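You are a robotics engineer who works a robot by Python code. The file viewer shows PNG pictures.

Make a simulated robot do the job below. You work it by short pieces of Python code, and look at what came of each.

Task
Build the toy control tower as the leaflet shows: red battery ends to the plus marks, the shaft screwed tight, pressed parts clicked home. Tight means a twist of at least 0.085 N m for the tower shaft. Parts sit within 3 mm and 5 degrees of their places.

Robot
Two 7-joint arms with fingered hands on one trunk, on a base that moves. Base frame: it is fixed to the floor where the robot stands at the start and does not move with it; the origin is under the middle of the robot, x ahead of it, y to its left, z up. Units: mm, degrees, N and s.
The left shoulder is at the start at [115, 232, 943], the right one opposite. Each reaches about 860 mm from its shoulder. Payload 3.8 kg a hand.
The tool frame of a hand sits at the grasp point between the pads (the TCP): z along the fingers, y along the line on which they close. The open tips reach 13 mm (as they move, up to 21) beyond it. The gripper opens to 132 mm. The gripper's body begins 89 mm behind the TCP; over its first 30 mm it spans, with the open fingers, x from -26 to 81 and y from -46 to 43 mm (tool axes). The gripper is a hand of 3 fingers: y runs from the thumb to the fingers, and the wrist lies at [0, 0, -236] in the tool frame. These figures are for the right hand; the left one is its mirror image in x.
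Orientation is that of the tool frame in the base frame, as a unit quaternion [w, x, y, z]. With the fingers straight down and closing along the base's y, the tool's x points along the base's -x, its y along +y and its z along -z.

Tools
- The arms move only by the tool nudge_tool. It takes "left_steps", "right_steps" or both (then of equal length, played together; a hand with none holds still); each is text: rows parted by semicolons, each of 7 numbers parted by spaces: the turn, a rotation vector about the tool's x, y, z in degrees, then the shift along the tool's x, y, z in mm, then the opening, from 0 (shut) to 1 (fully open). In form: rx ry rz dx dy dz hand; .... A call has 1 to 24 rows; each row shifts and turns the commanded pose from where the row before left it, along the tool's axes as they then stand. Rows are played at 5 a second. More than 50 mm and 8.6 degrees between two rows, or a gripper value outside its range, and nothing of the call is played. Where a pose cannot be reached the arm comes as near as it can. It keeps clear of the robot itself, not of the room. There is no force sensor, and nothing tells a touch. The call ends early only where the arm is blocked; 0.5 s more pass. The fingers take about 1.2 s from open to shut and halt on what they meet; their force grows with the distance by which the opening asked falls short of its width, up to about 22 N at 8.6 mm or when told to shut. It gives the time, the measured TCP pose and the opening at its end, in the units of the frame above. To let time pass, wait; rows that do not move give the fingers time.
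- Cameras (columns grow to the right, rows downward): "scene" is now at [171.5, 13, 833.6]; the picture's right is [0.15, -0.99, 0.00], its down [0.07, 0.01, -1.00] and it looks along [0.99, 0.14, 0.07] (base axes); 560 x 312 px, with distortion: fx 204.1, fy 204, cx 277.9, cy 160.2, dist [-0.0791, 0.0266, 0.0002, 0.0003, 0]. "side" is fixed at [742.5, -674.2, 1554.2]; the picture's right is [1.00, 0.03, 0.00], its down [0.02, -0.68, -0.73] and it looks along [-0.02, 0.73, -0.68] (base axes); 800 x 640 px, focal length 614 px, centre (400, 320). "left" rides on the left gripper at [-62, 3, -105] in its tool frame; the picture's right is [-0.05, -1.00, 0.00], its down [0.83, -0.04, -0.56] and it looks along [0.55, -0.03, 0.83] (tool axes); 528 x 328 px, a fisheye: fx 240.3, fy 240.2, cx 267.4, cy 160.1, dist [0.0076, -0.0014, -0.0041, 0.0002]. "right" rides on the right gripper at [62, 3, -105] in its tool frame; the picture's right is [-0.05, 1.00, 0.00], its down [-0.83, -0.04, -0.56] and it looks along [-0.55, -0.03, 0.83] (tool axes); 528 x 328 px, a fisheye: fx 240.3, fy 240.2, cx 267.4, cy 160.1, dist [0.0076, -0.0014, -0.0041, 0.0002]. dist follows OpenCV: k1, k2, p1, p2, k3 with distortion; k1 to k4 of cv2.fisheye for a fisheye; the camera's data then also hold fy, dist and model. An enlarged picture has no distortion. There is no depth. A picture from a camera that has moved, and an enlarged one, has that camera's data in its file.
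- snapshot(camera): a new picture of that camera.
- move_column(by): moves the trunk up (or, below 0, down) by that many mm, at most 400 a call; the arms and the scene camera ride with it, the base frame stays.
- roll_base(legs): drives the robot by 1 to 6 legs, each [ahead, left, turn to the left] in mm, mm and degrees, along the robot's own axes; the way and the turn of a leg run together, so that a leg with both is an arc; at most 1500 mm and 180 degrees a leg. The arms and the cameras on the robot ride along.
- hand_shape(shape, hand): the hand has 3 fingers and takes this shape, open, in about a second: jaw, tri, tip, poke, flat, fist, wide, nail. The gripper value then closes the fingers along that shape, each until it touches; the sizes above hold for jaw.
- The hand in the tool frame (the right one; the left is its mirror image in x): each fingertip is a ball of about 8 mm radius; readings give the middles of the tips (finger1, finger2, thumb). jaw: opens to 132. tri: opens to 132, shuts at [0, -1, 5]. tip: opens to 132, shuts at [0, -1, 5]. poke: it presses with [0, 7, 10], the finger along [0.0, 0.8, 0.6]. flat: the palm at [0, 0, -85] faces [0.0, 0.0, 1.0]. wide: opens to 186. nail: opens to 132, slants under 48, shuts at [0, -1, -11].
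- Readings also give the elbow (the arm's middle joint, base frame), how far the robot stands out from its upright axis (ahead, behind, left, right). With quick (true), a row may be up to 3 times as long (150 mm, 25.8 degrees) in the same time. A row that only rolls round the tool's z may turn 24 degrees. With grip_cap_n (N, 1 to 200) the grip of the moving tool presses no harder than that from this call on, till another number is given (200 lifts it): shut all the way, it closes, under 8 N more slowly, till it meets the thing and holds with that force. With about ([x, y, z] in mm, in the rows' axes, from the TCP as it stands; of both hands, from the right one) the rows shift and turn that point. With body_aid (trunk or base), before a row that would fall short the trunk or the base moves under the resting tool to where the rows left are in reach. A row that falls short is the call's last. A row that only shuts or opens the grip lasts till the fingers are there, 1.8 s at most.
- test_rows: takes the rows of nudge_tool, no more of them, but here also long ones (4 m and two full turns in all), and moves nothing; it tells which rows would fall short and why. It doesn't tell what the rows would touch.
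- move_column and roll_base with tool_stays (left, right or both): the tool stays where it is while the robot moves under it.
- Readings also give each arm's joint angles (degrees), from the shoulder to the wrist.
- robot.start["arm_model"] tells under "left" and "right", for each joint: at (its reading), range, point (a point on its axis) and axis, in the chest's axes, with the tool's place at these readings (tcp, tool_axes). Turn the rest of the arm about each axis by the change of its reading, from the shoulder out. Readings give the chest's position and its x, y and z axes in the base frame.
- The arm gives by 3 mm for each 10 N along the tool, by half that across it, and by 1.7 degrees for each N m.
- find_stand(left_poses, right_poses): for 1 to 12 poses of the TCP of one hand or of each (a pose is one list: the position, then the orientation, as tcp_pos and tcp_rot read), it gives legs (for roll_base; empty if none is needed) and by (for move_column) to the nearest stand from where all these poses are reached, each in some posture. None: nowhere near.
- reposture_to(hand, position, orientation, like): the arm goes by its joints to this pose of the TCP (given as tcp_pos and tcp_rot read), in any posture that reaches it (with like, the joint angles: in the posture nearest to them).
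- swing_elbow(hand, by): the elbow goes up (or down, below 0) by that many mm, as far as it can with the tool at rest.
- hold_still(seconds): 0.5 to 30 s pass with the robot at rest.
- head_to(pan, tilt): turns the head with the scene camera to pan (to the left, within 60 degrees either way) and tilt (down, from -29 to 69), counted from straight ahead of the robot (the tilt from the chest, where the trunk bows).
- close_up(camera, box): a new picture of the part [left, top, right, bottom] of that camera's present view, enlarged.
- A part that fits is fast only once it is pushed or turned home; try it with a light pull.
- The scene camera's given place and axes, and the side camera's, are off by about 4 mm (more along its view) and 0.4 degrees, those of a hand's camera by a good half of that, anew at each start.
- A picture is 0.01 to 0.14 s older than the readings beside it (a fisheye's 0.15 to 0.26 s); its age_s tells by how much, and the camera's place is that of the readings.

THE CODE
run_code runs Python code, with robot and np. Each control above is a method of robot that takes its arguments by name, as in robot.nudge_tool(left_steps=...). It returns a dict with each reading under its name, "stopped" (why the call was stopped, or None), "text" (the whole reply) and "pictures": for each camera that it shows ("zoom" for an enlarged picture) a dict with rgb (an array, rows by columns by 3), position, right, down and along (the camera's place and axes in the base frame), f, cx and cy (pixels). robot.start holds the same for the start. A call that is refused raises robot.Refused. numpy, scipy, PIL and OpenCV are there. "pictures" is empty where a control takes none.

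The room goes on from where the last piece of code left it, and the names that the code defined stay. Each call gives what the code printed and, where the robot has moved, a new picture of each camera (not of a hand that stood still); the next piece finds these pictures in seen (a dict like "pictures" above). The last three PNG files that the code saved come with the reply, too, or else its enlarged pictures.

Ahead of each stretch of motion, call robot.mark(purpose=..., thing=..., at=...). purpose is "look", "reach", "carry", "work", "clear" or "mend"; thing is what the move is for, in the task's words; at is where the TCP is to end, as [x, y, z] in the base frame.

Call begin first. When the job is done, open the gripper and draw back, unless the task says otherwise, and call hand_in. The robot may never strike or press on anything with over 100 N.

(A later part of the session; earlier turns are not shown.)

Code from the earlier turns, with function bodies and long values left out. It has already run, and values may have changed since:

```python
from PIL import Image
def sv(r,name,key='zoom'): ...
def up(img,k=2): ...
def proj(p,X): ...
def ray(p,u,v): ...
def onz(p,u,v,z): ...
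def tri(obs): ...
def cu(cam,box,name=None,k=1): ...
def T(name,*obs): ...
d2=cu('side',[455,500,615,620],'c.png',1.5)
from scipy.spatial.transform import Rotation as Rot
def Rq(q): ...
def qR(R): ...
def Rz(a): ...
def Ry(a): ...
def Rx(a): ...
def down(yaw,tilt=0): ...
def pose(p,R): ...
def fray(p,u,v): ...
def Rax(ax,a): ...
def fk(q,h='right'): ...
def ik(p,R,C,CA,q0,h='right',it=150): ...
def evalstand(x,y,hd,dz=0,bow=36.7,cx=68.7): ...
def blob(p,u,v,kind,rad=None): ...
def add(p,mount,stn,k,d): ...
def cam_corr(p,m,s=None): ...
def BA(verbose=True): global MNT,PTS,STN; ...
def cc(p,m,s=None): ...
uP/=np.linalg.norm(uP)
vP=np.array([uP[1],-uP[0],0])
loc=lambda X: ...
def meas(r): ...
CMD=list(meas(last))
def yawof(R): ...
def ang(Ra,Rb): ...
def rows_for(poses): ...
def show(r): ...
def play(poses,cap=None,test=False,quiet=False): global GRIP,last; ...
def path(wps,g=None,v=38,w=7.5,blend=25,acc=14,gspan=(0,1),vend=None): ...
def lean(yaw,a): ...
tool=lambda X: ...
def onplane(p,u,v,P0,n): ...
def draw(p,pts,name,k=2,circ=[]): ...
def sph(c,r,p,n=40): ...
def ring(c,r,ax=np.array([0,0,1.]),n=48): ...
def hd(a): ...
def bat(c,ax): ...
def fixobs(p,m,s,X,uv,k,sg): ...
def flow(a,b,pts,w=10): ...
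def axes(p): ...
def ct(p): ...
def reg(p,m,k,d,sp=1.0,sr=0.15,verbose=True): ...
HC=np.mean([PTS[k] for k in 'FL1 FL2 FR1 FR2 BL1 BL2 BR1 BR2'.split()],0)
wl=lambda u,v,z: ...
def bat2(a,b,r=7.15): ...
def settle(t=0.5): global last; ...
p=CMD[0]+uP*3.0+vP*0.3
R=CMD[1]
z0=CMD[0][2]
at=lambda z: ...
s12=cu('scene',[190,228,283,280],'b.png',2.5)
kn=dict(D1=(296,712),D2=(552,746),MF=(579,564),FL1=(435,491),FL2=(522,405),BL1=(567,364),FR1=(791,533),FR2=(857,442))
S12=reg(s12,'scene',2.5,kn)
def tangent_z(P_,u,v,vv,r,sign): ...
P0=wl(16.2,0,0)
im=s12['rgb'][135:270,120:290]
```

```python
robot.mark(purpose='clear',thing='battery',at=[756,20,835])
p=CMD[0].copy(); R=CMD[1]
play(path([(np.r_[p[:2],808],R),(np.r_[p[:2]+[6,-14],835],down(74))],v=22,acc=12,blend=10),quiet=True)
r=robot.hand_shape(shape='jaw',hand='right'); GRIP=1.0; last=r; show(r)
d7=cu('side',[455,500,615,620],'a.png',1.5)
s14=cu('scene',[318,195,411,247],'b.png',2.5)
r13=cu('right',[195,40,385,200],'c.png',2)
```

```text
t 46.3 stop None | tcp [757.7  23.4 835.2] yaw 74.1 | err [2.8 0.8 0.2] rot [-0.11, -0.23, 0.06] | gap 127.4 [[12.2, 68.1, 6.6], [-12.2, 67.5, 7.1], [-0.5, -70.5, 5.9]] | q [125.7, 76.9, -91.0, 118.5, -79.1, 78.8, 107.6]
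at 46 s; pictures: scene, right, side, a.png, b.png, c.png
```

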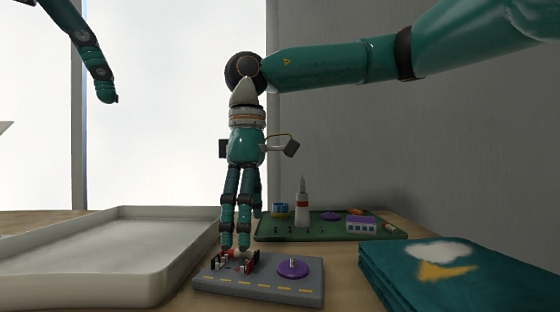

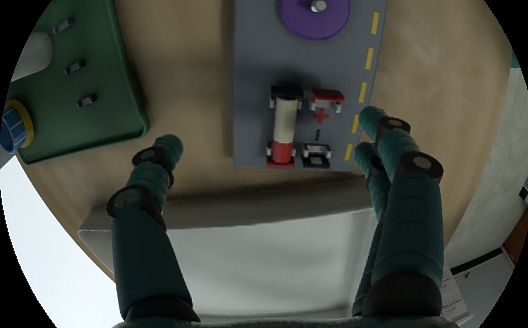

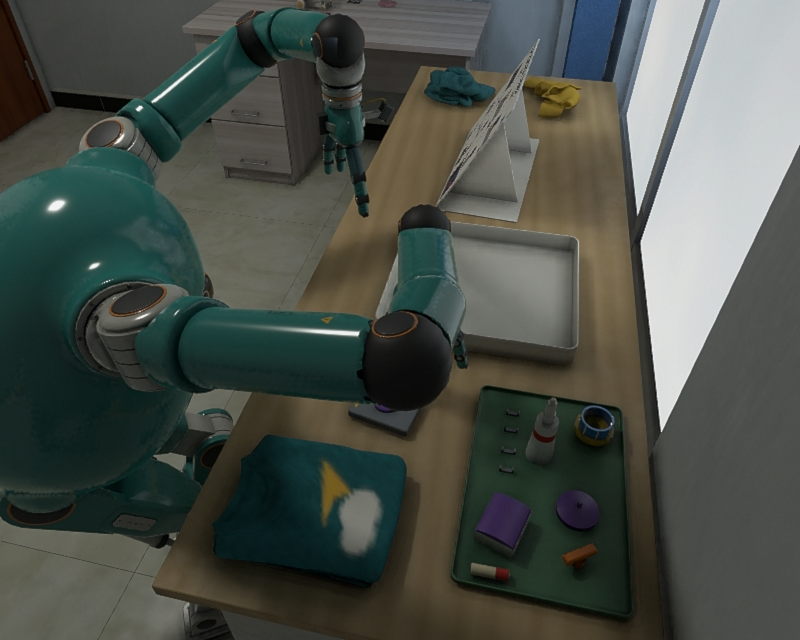

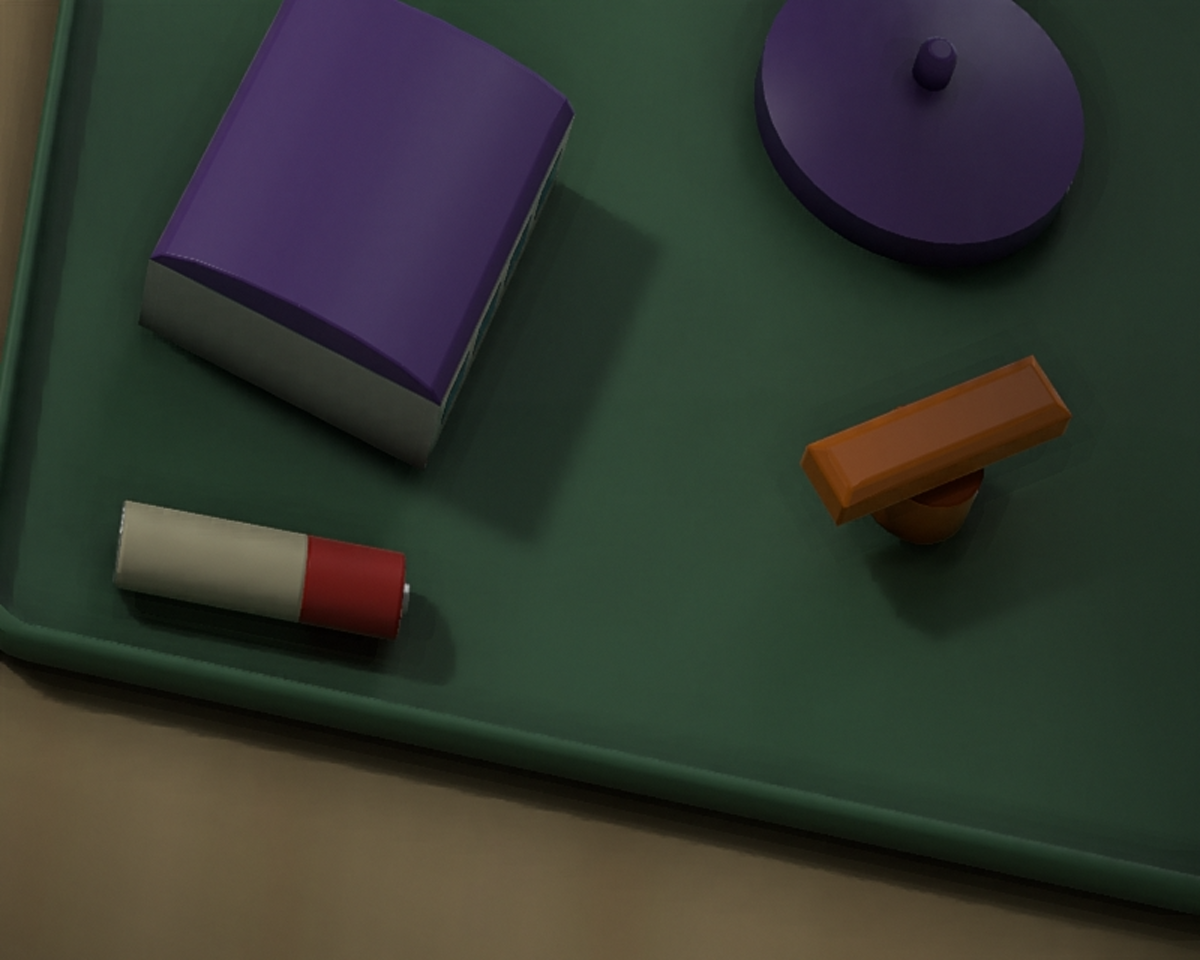

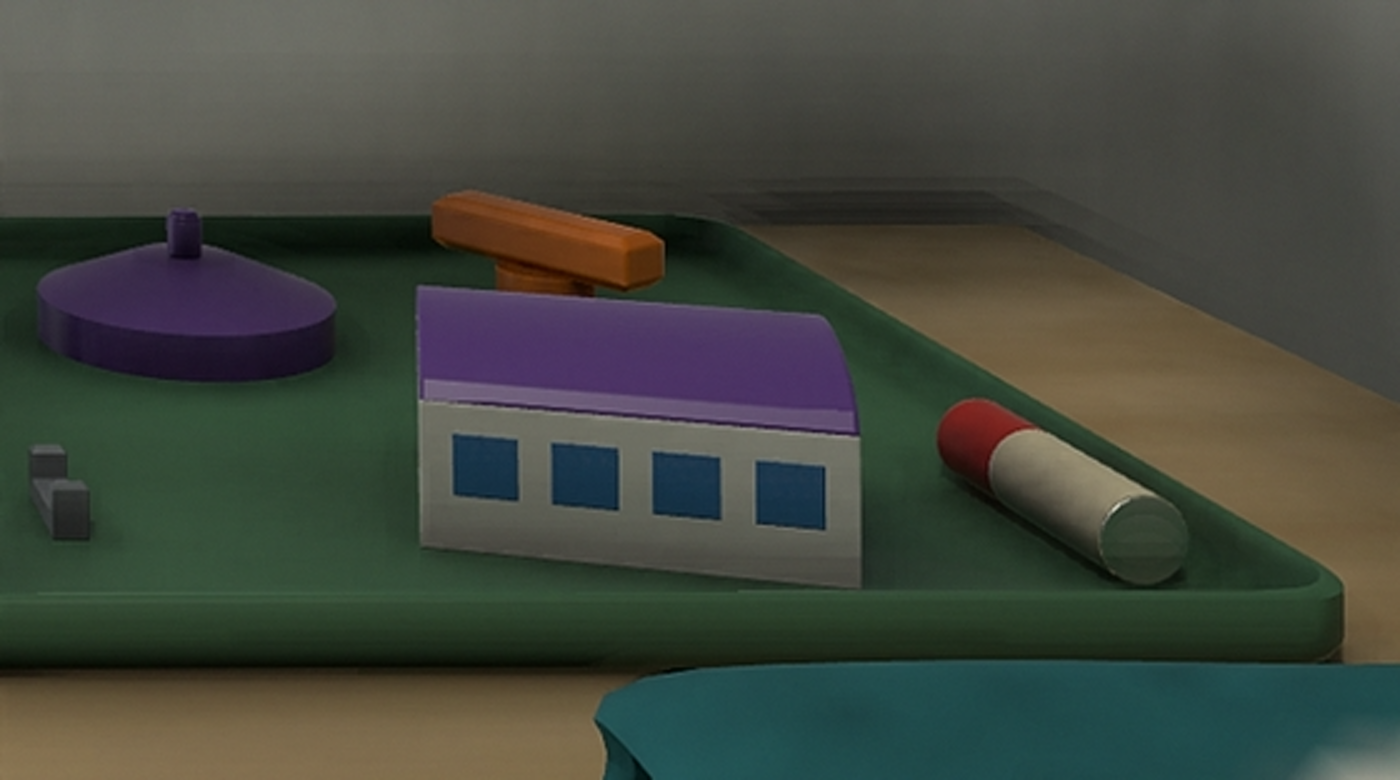

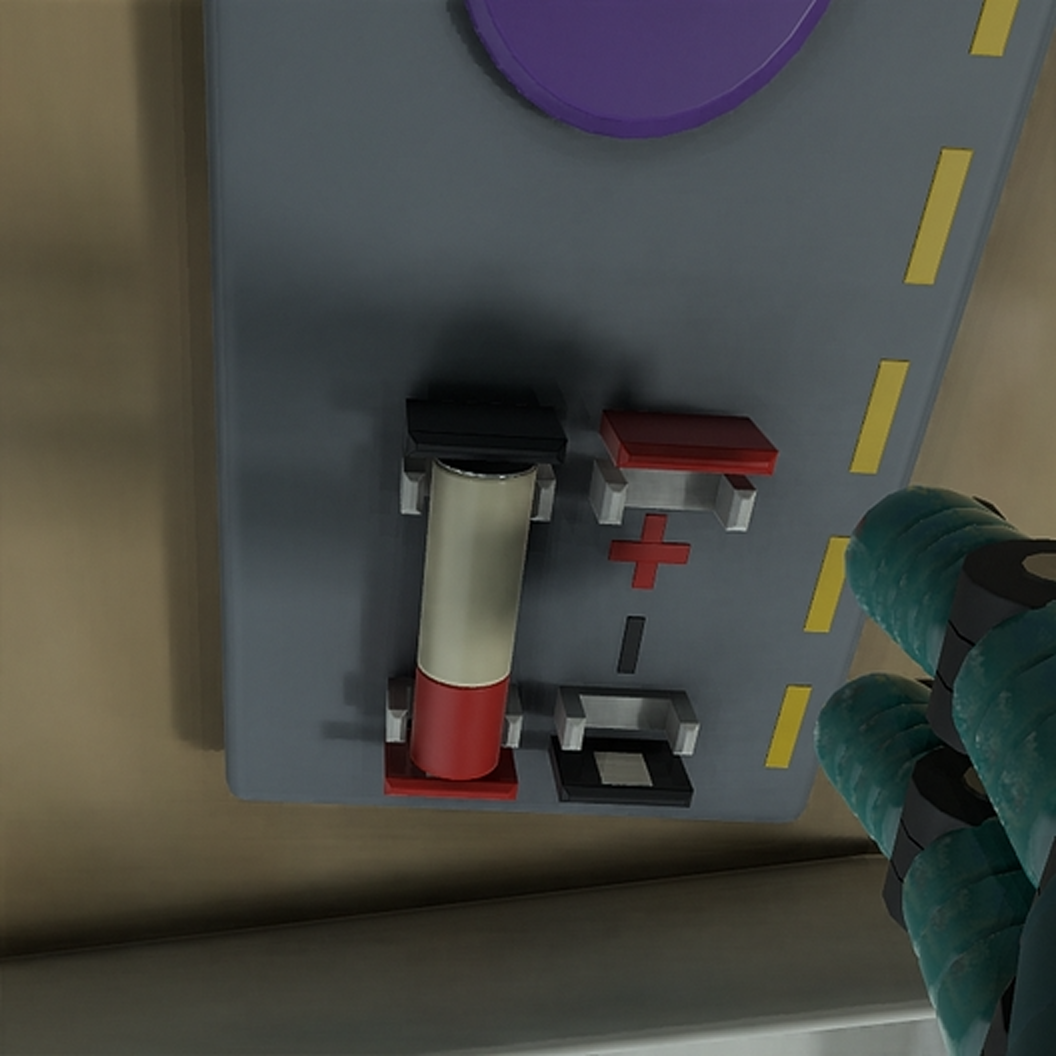

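```python
D7=cc(d7,'side'); D2=cc(d2,'side')
Bm=onz(D7,119/1.5,546/1.5,771.9); Bp=onz(D7,409/1.5,597/1.5,771.9); print(Bm,Bp,np.linalg.norm(Bp-Bm))
print('tray shift',onz(D7,139/1.5,324/1.5,765)-onz(D2,124/1.5,321/1.5,765),onz(D7,938/1.5,46/1.5,790)-onz(D2,922/1.5,43/1.5,790))
axB=(Bp-Bm)/np.linalg.norm(Bp-Bm); hB=np.degrees(np.arctan2(axB[1],axB[0])); cB=(Bm+Bp)/2; print(hB,cB)
def endpinch(h,tilt): return Rot.from_rotvec(hd(h)*np.radians(-tilt)).as_matrix()@down(h-90-10.6)
RB=endpinch(hB,18); mid=np.array([6,-0.3,4.8])
gB=np.r_[cB[:2],775.2]-RB@mid
for f in ([12,35,4.8],[-12,35,4.8],[0,-35.6,4.8]): X=gB+RB@f; print(X,'a,l',round((X-cB)@axB,1),round((X-cB)@hd(hB+90),1))
hov=gB+[0,0,30]
p=CMD[0]
ps=path([(np.array([790,-120,846.]),down(150)),(hov+[-8,40,28],endpinch(hB-22,14)),(hov,RB)],g=0.42,v=38,w=8.3,acc=25,blend=30,gspan=(0,0.5),vend=10)
print(len(ps))
play(ps[:24],test=True)
```

```text
[ 827.3 -306.7  771.9] [ 876.8 -314.1  771.9] 50.04206820426793
tray shift [ 2.7 -0.5  0. ] [ 2.8 -0.5  0. ]
-8.526402358213227 [ 852.1 -310.4  771.9]
[ 887.4 -316.3  775.4] a,l 35.8 -0.6
[ 879.7 -337.8  782.7] a,l 31.4 -23.0
[ 816.8 -304.5  775. ] a,l -35.8 0.6
24
every row is in reach
right fingertips at the last pose, as now bent (base frame): [[918.0, -328.0, 807.0], [910.0, -350.0, 814.0], [783.0, -294.0, 803.0]]
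at 46 s; pictures: scene, side
```

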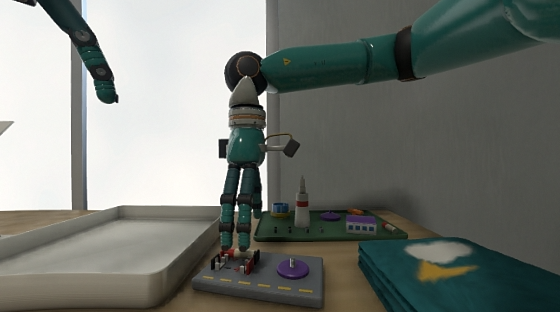

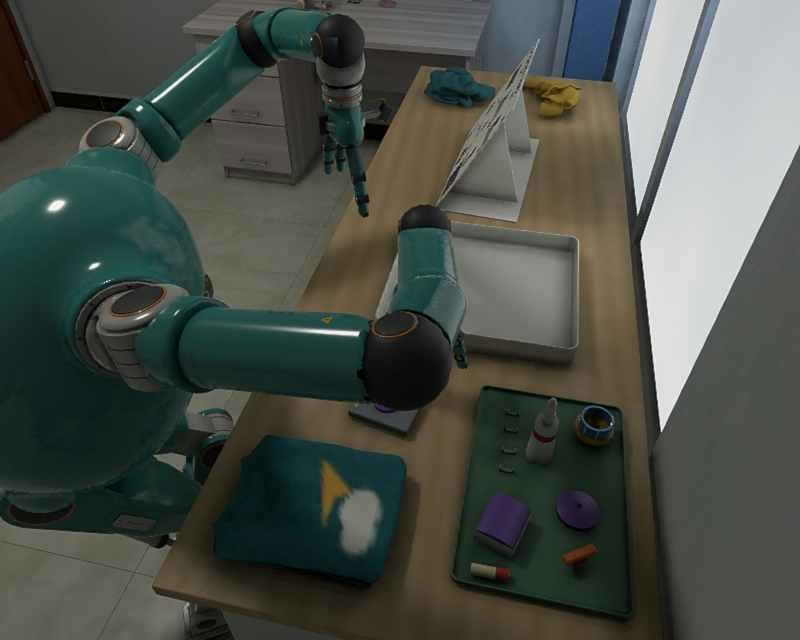

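```python
robot.mark(purpose='reach',thing='battery',at=list(gB))
play(ps,quiet=True); settle()
r14=cu('right',[150,50,390,230],'a.png',2)
d8=cu('side',[425,500,558,606],'b.png',1.5)
s15=cu('scene',[345,195,438,247],'c.png',2.5)
```

```text
t 52.1 stop None | tcp [ 851.3 -314.7  811.3] yaw -109.9 | err [ 0.6 -0.3 -0.3] rot [-0.36, -0.21, -0.13] | gap 55.8 [[11.3, 35.5, 5.1], [-11.6, 36.8, 5.0], [0.3, -37.4, 3.7]] | q [105.3, 108.8, -87.3, 104.7, -89.4, 88.4, -115.9]
at 52 s; pictures: scene, right, side, a.png, b.png, c.png
```

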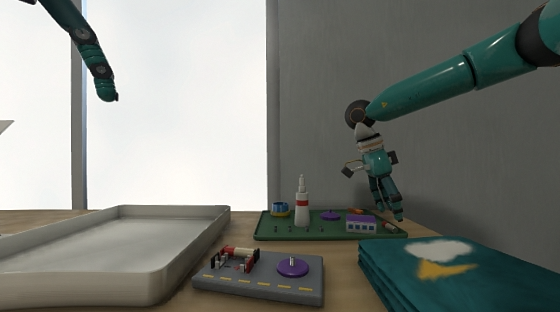

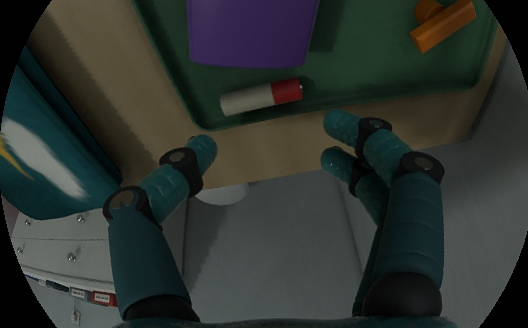

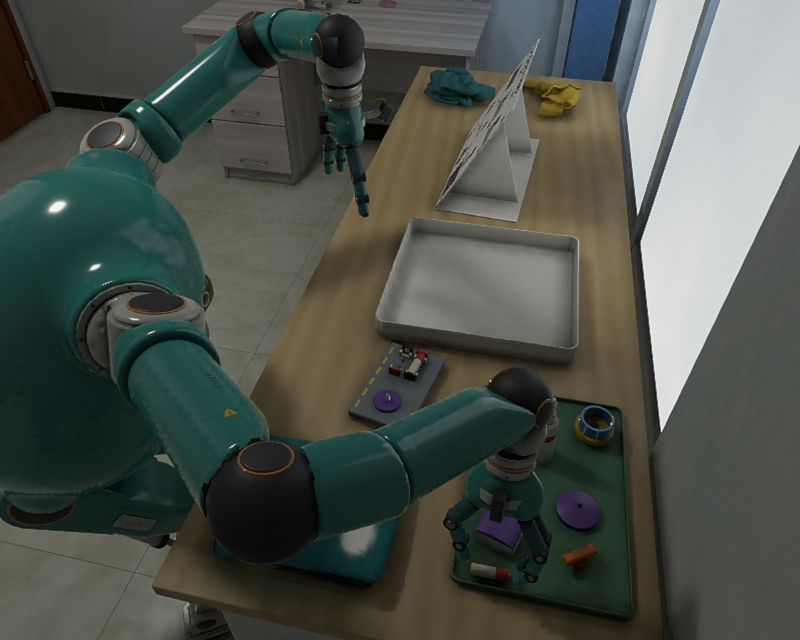

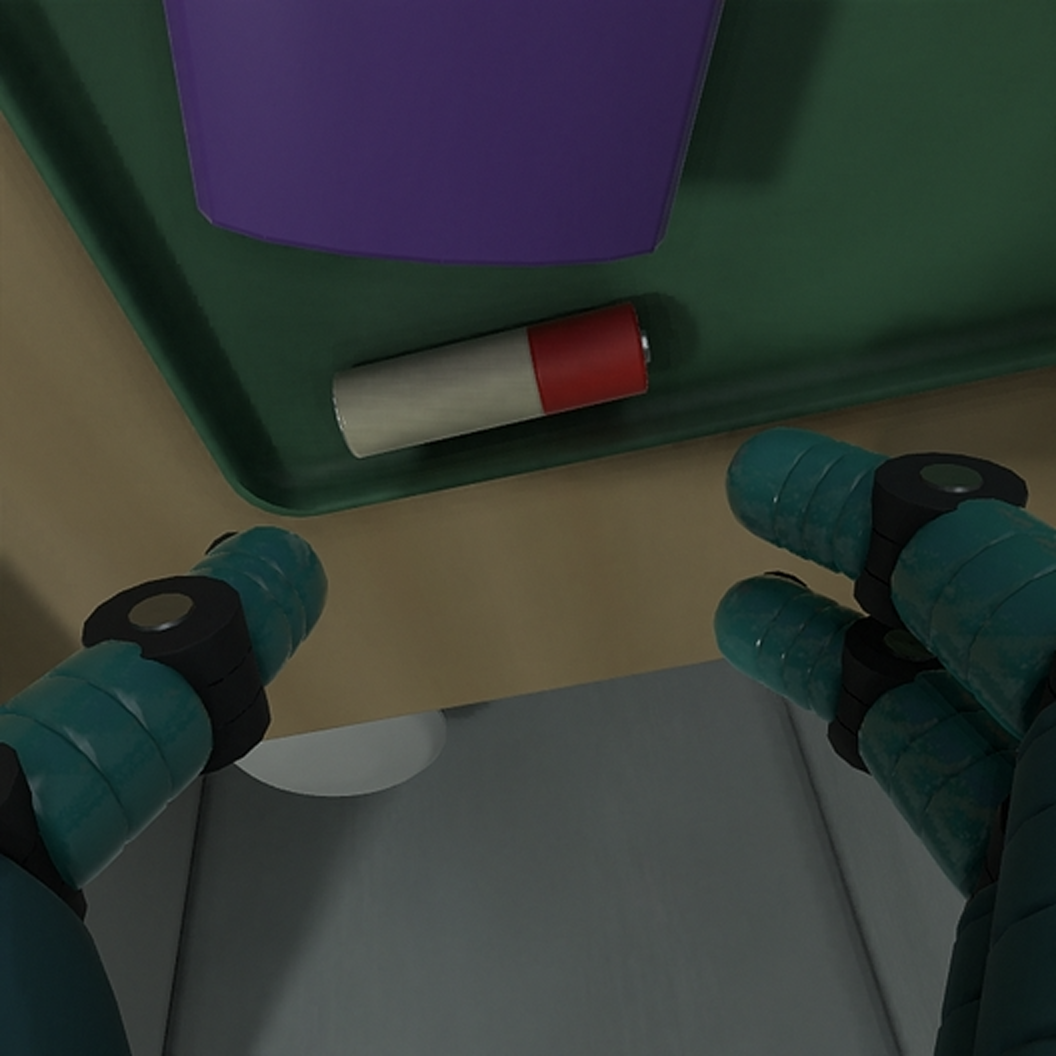

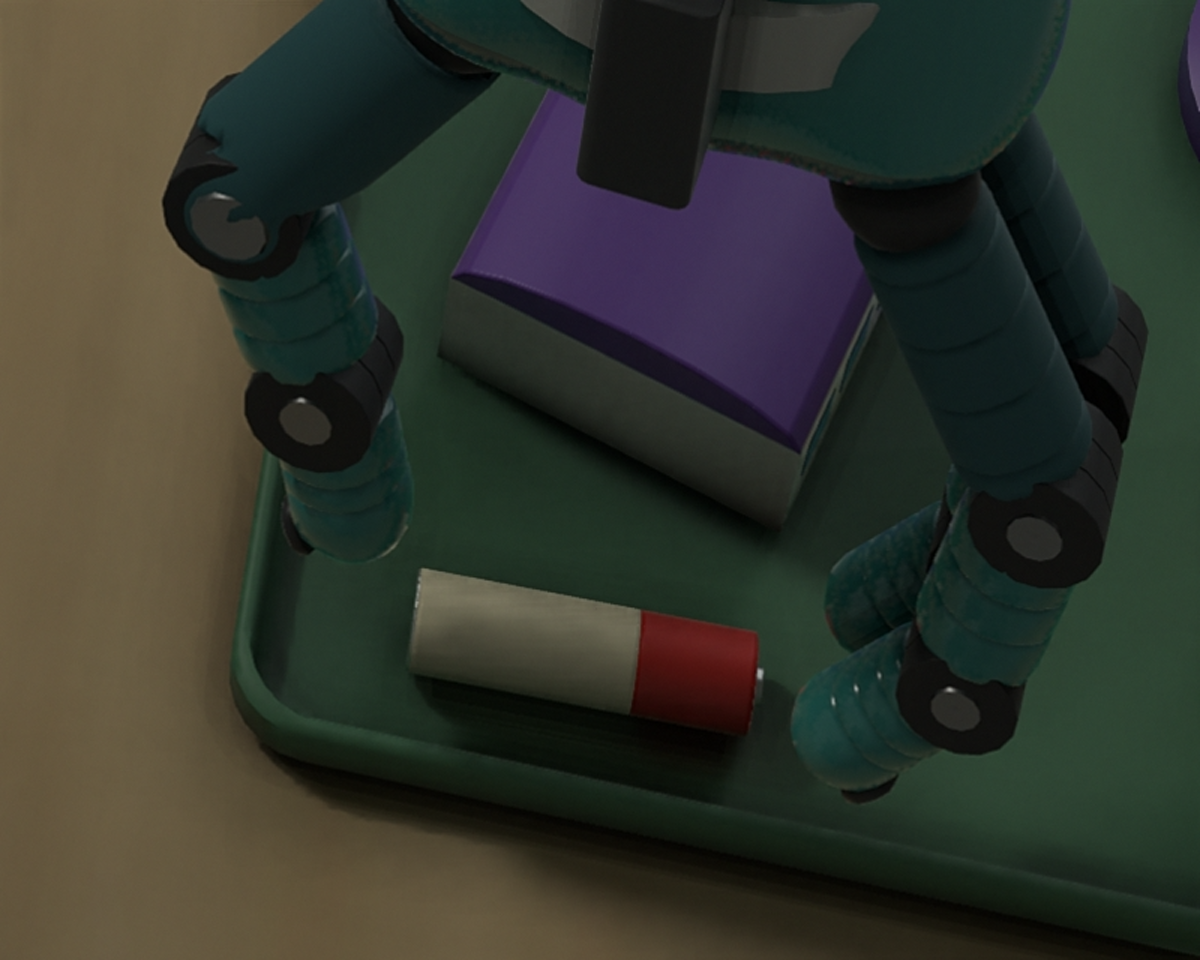

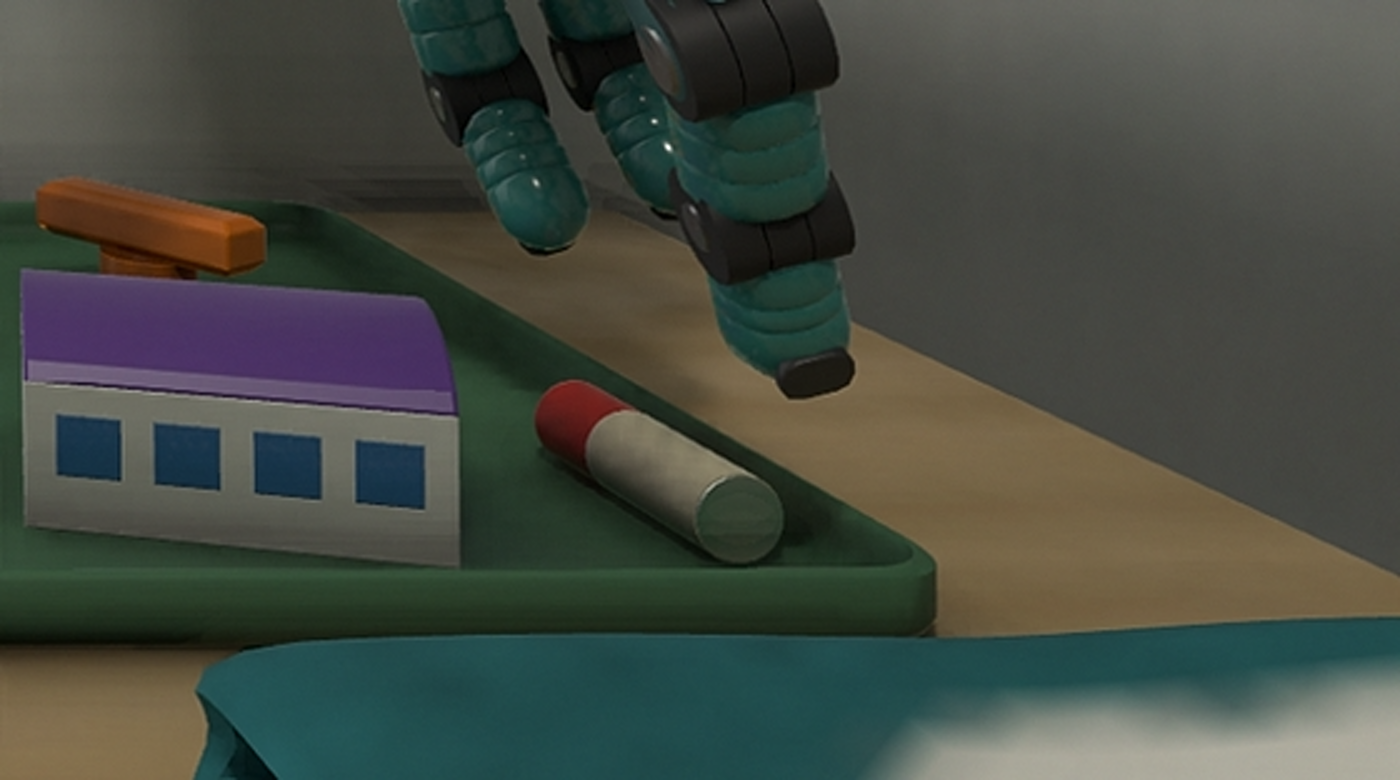

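```python
tp,tR=meas(last); R14=cc(r14,'right'); D8=cc(d8,'side'); S15=cc(s15,'scene')
tips=[tp+tR@np.array(f) for f in last['right_fingertips']]
for X in tips: print(X,'a,l',round((X-cB)@axB,1),round((X-cB)@hd(hB+90),1))
print('right cam B',onz(R14,342/2,415/2,771.9),onz(R14,650/2,346/2,771.9),'scene',onplane(S15,739/2.5,519/2.5,Bm,axB))
for nm,p,k in (('a.png',R14,2),('b.png',D8,1.5),('c.png',S15,2.5)):
    draw(p,sum([sph(X,8,p) for X in tips],[])+bat2(Bm,Bp-axB*1.2),nm,k)
```

```text
[ 888.3 -317.6  805.2] a,l 36.9 -1.7
[ 882.1 -338.4  812.4] a,l 33.9 -23.3
[ 815.9 -303.6  805.4] a,l -36.8 1.4
right cam B [ 826.3 -304.4  771.9] [ 876.1 -313.2  771.9] scene [ 827.5 -305.6  772.3]
at 52 s; pictures: a.png, b.png, c.png
```

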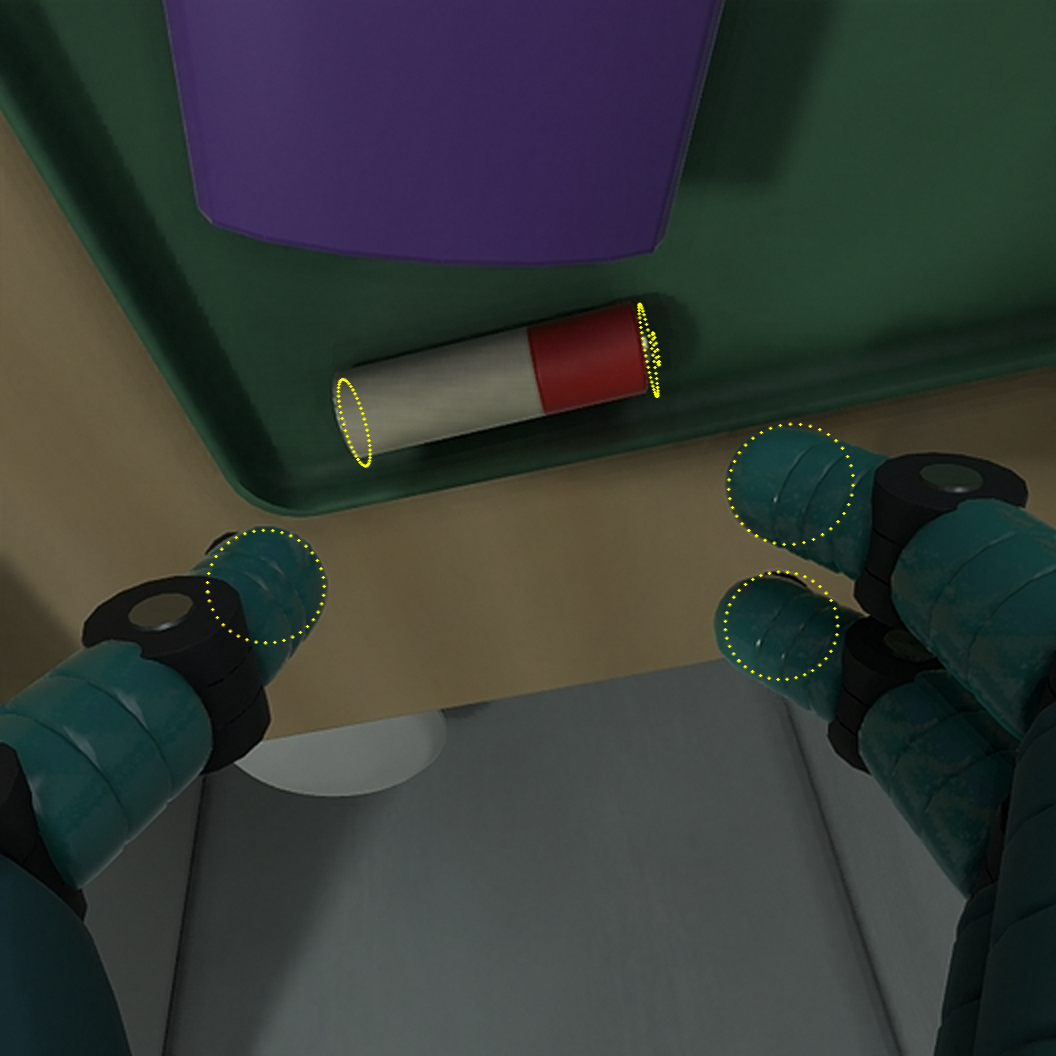

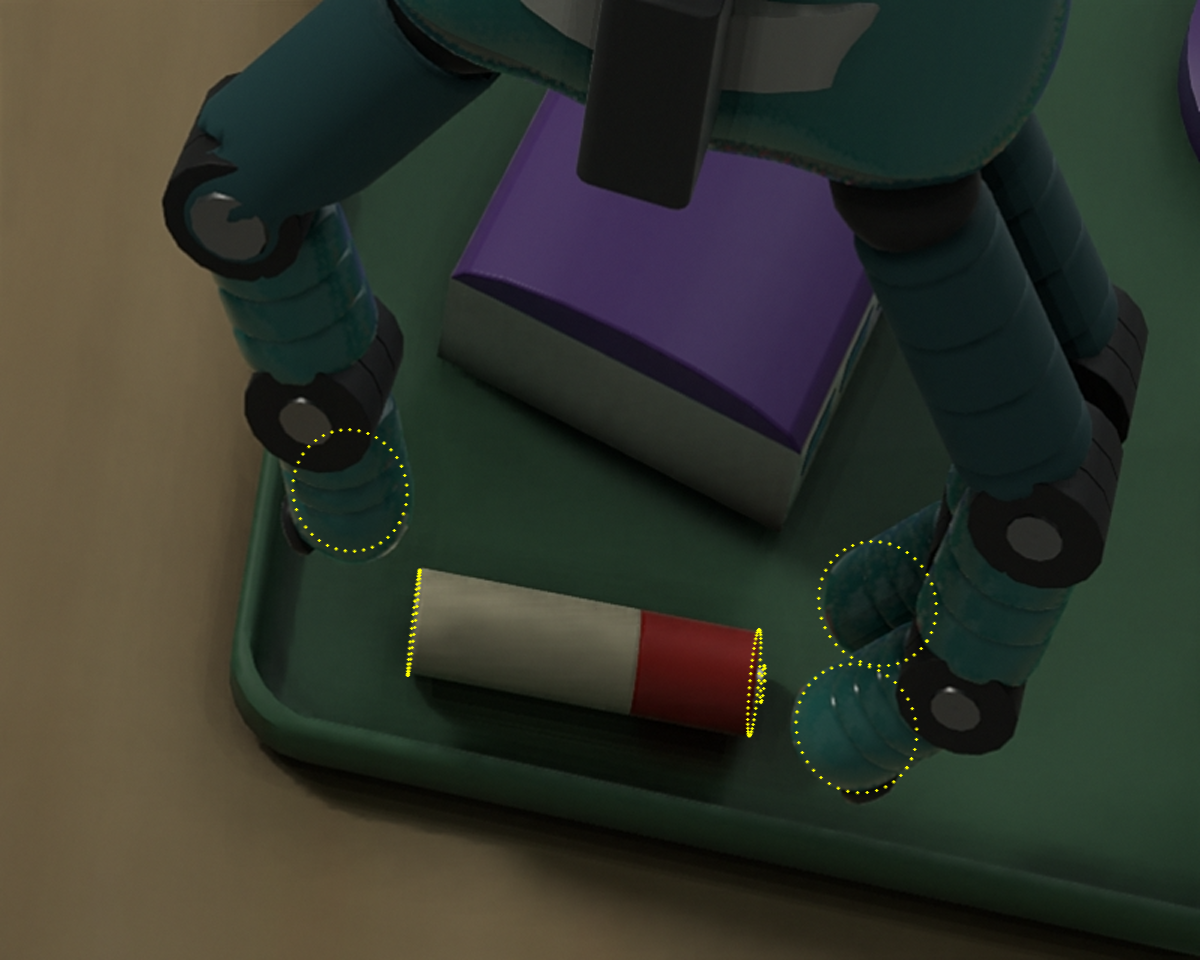

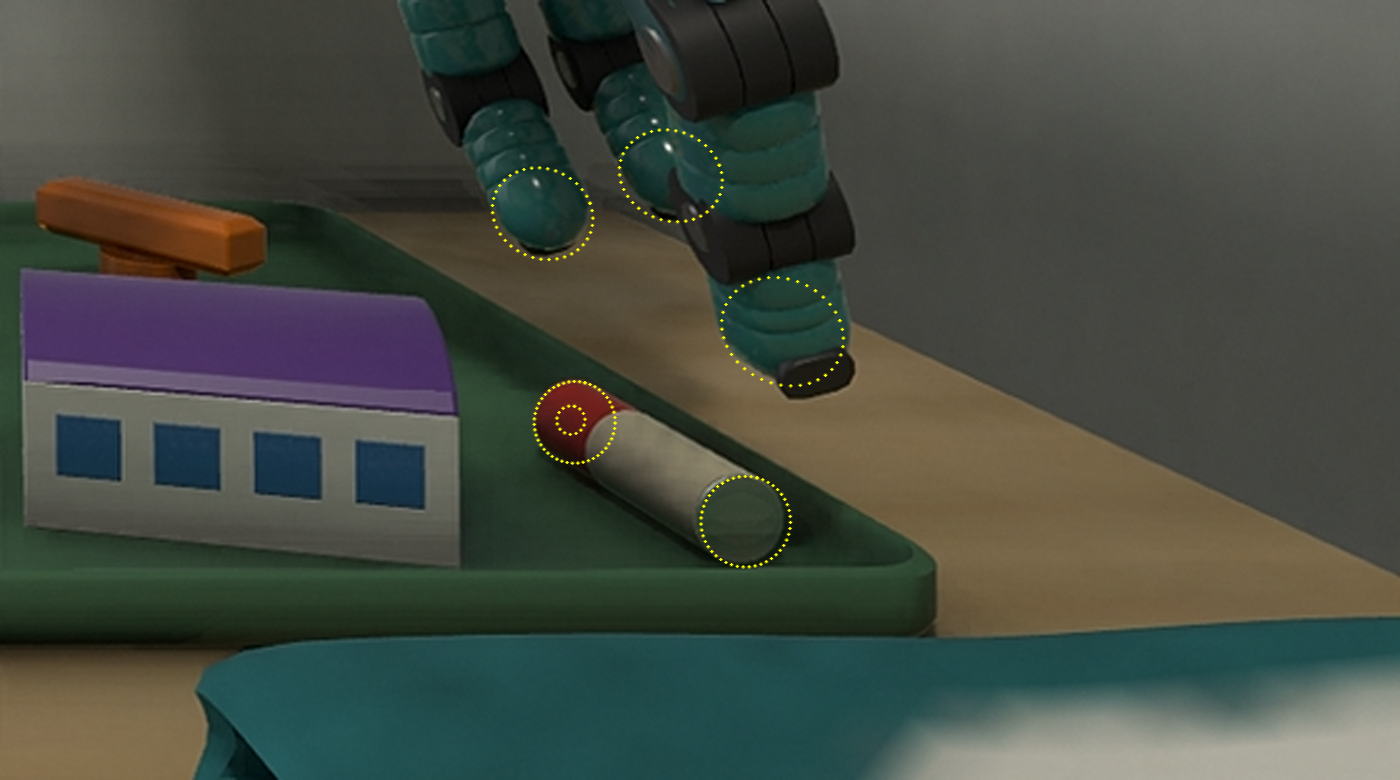

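```python
tg=CMD[0]-axB*0.6+hd(hB+90)*0.7+[0,0,-30]
play(path([(tg,CMD[1])],v=12,acc=6,vend=2.5),quiet=True); settle()
r14=cu('right',[190,70,370,210],'a.png',2)
d8=cu('side',[425,515,558,621],'b.png',1.5)
s15=cu('scene',[345,195,438,247],'c.png',2.5)
```

```text
t 54.0 stop None | tcp [ 849.4 -315.   783. ] yaw -109.8 | err [-0.8 -1.4  1.4] rot [-0.25, -0.13, -0.05] | gap 55.8 [[11.3, 35.5, 5.1], [-11.6, 36.8, 5.0], [0.3, -37.4, 3.7]] | q [102.2, 107.3, -88.8, 104.6, -90.6, 84.0, -114.3]
at 54 s; pictures: scene, right, side, a.png, b.png, c.png
```

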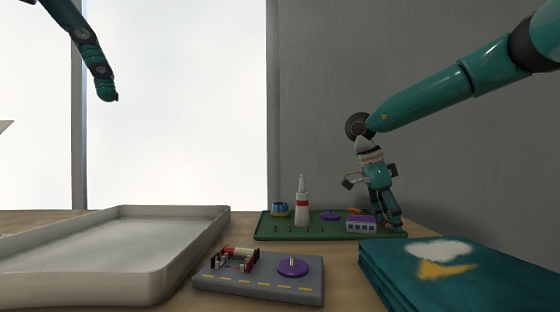

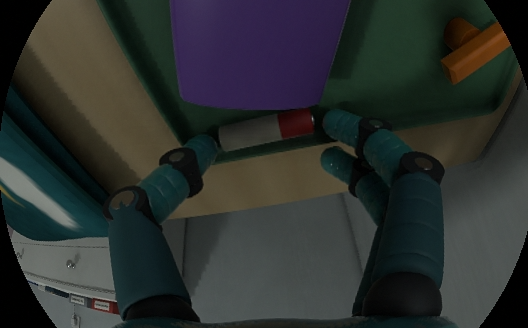

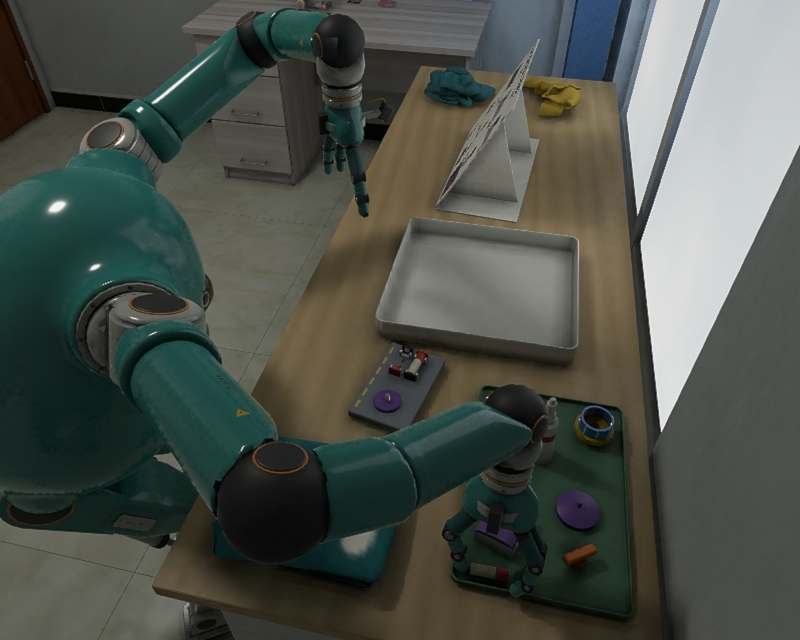

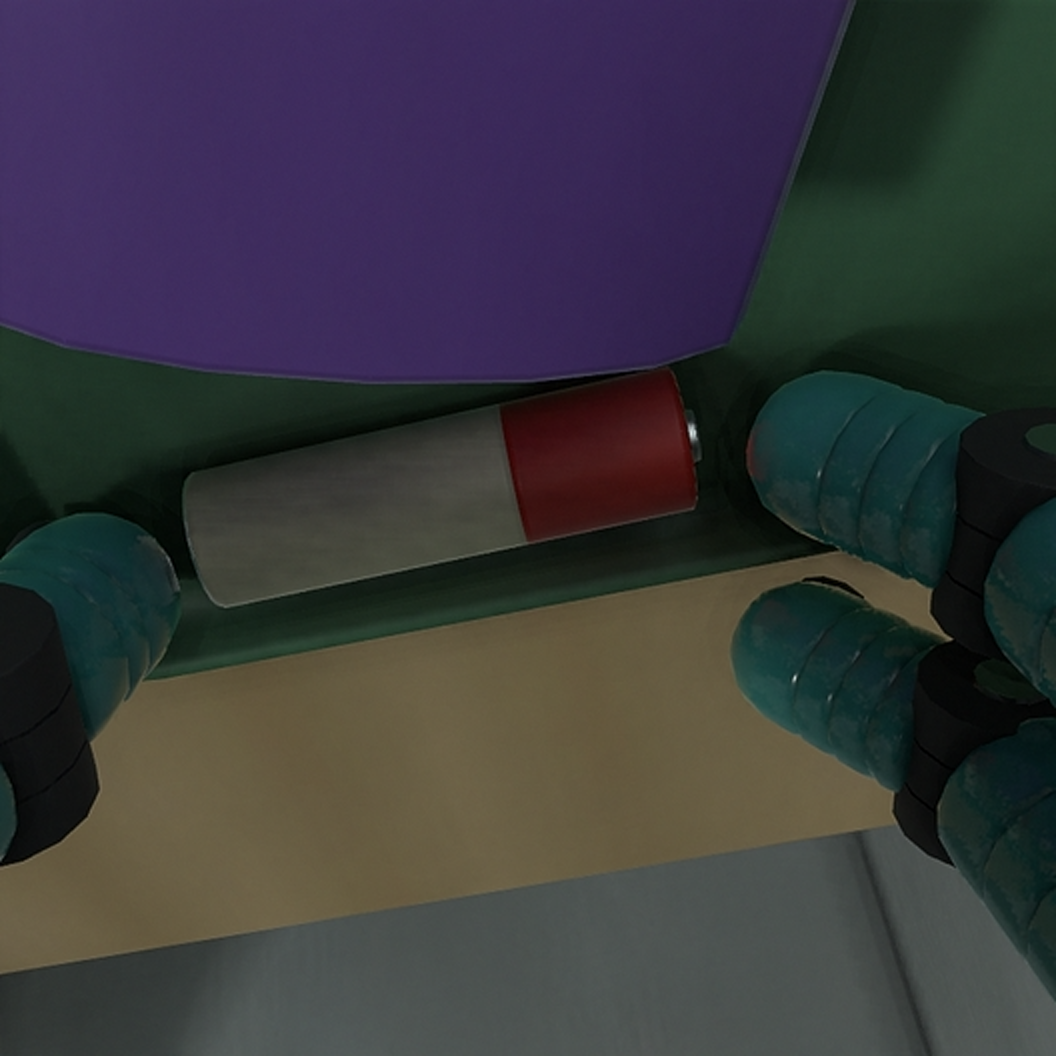

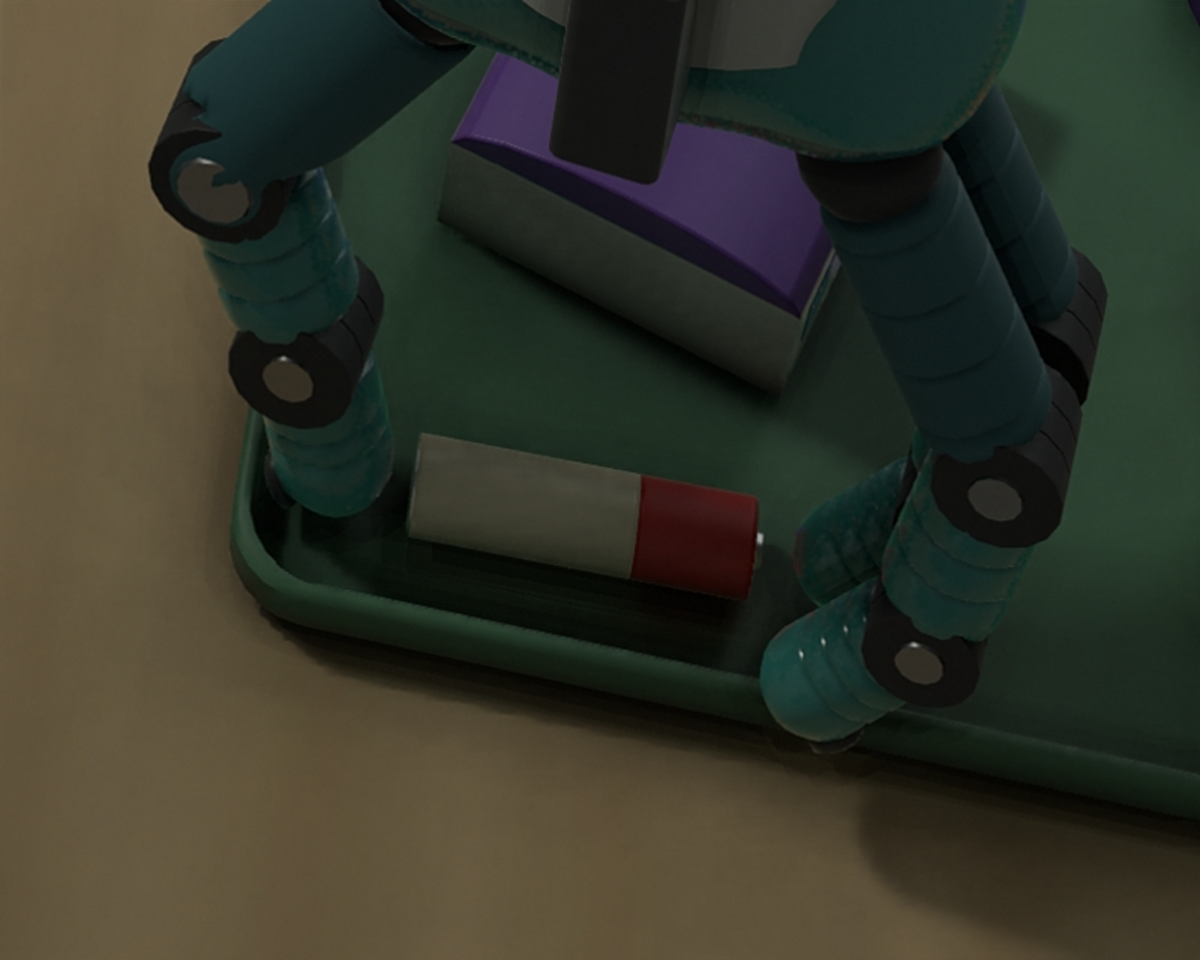

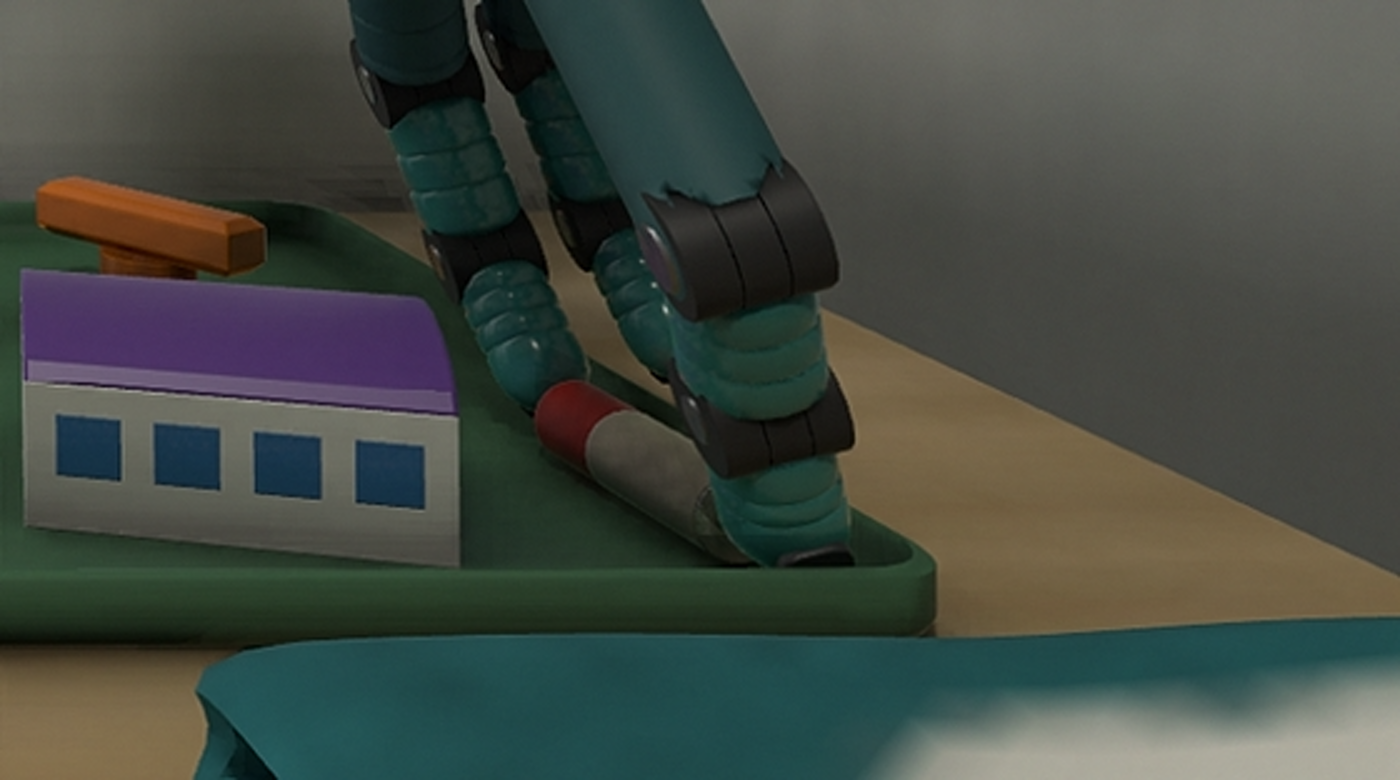

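```python
R14=cc(r14,'right'); D8=cc(d8,'side'); S15=cc(s15,'scene')
al=lambda X:np.array([(X-cB)@axB,(X-cB)@hd(hB+90),X[2]-771.9])
print('B-',al(T('',(R14,202/2,540/2),(D8,414/1.5,486/1.5))),'B+',al(T('',(R14,697/2,436/2),(D8,761/1.5,551/1.5))))
print('th',al(T('',(R14,104/2,587/2),(D8,333/1.5,457/1.5))),'f1',al(T('',(R14,823/2,444/2),(D8,855/1.5,552/1.5))))
print('f1 scene',al(onplane(S15,541/2.5,368/2.5,cB+axB*36.5,axB)),'B-',al(onplane(S15,739/2.5,519/2.5,Bm,axB)))
```

```text
[ 826.8 -305.2  770. ] [0.9 0.9]
 [ 876.4 -313.6  770. ] [0.5 0.5]
B- [-25.8   1.4  -1.9] B+ [24.5  0.5 -1.9]
 [ 815.7 -303.4  773.6] [0. 0.]
 [ 888.1 -315.5  774.6] [1.4 1.4]
th [-37.    1.6   1.7] f1 [36.4  0.3  2.7]
f1 scene [36.5 -1.1  5.6] B- [-25.    1.    0.4]
at 54 s; pictures: none, as the robot has not moved
```

```python
piv=CMD[0]+CMD[1]@np.array([0,-37,4]); Q=Rot.from_rotvec(hd(hB+90)*np.radians(1.2)).as_matrix()
p=piv+Q@(CMD[0]-piv)+[0,0,-0.5]+axB*0.3; R=Q@CMD[1]
play([(p,R,0.42),(p,R,0.29),(p,R,0.29)],cap=8,quiet=True); settle()
r14=cu('right',[190,70,370,210],'a.png',2)
d8=cu('side',[425,515,558,621],'b.png',1.5)
```

```text
t 56.3 stop None | tcp [ 849.7 -314.8  781.4] yaw -109.6 | err [-0.9 -1.1  1.1] rot [-0.15, -0.15, -0.24] | gap 42.0 [[11.4, 32.4, 4.6], [-11.9, 23.6, 4.4], [-0.2, -28.7, 3.3]] | q [102.1, 106.7, -88.8, 103.5, -89.6, 84.5, -115.4]
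at 56 s; pictures: scene, right, side, a.png, b.png
```

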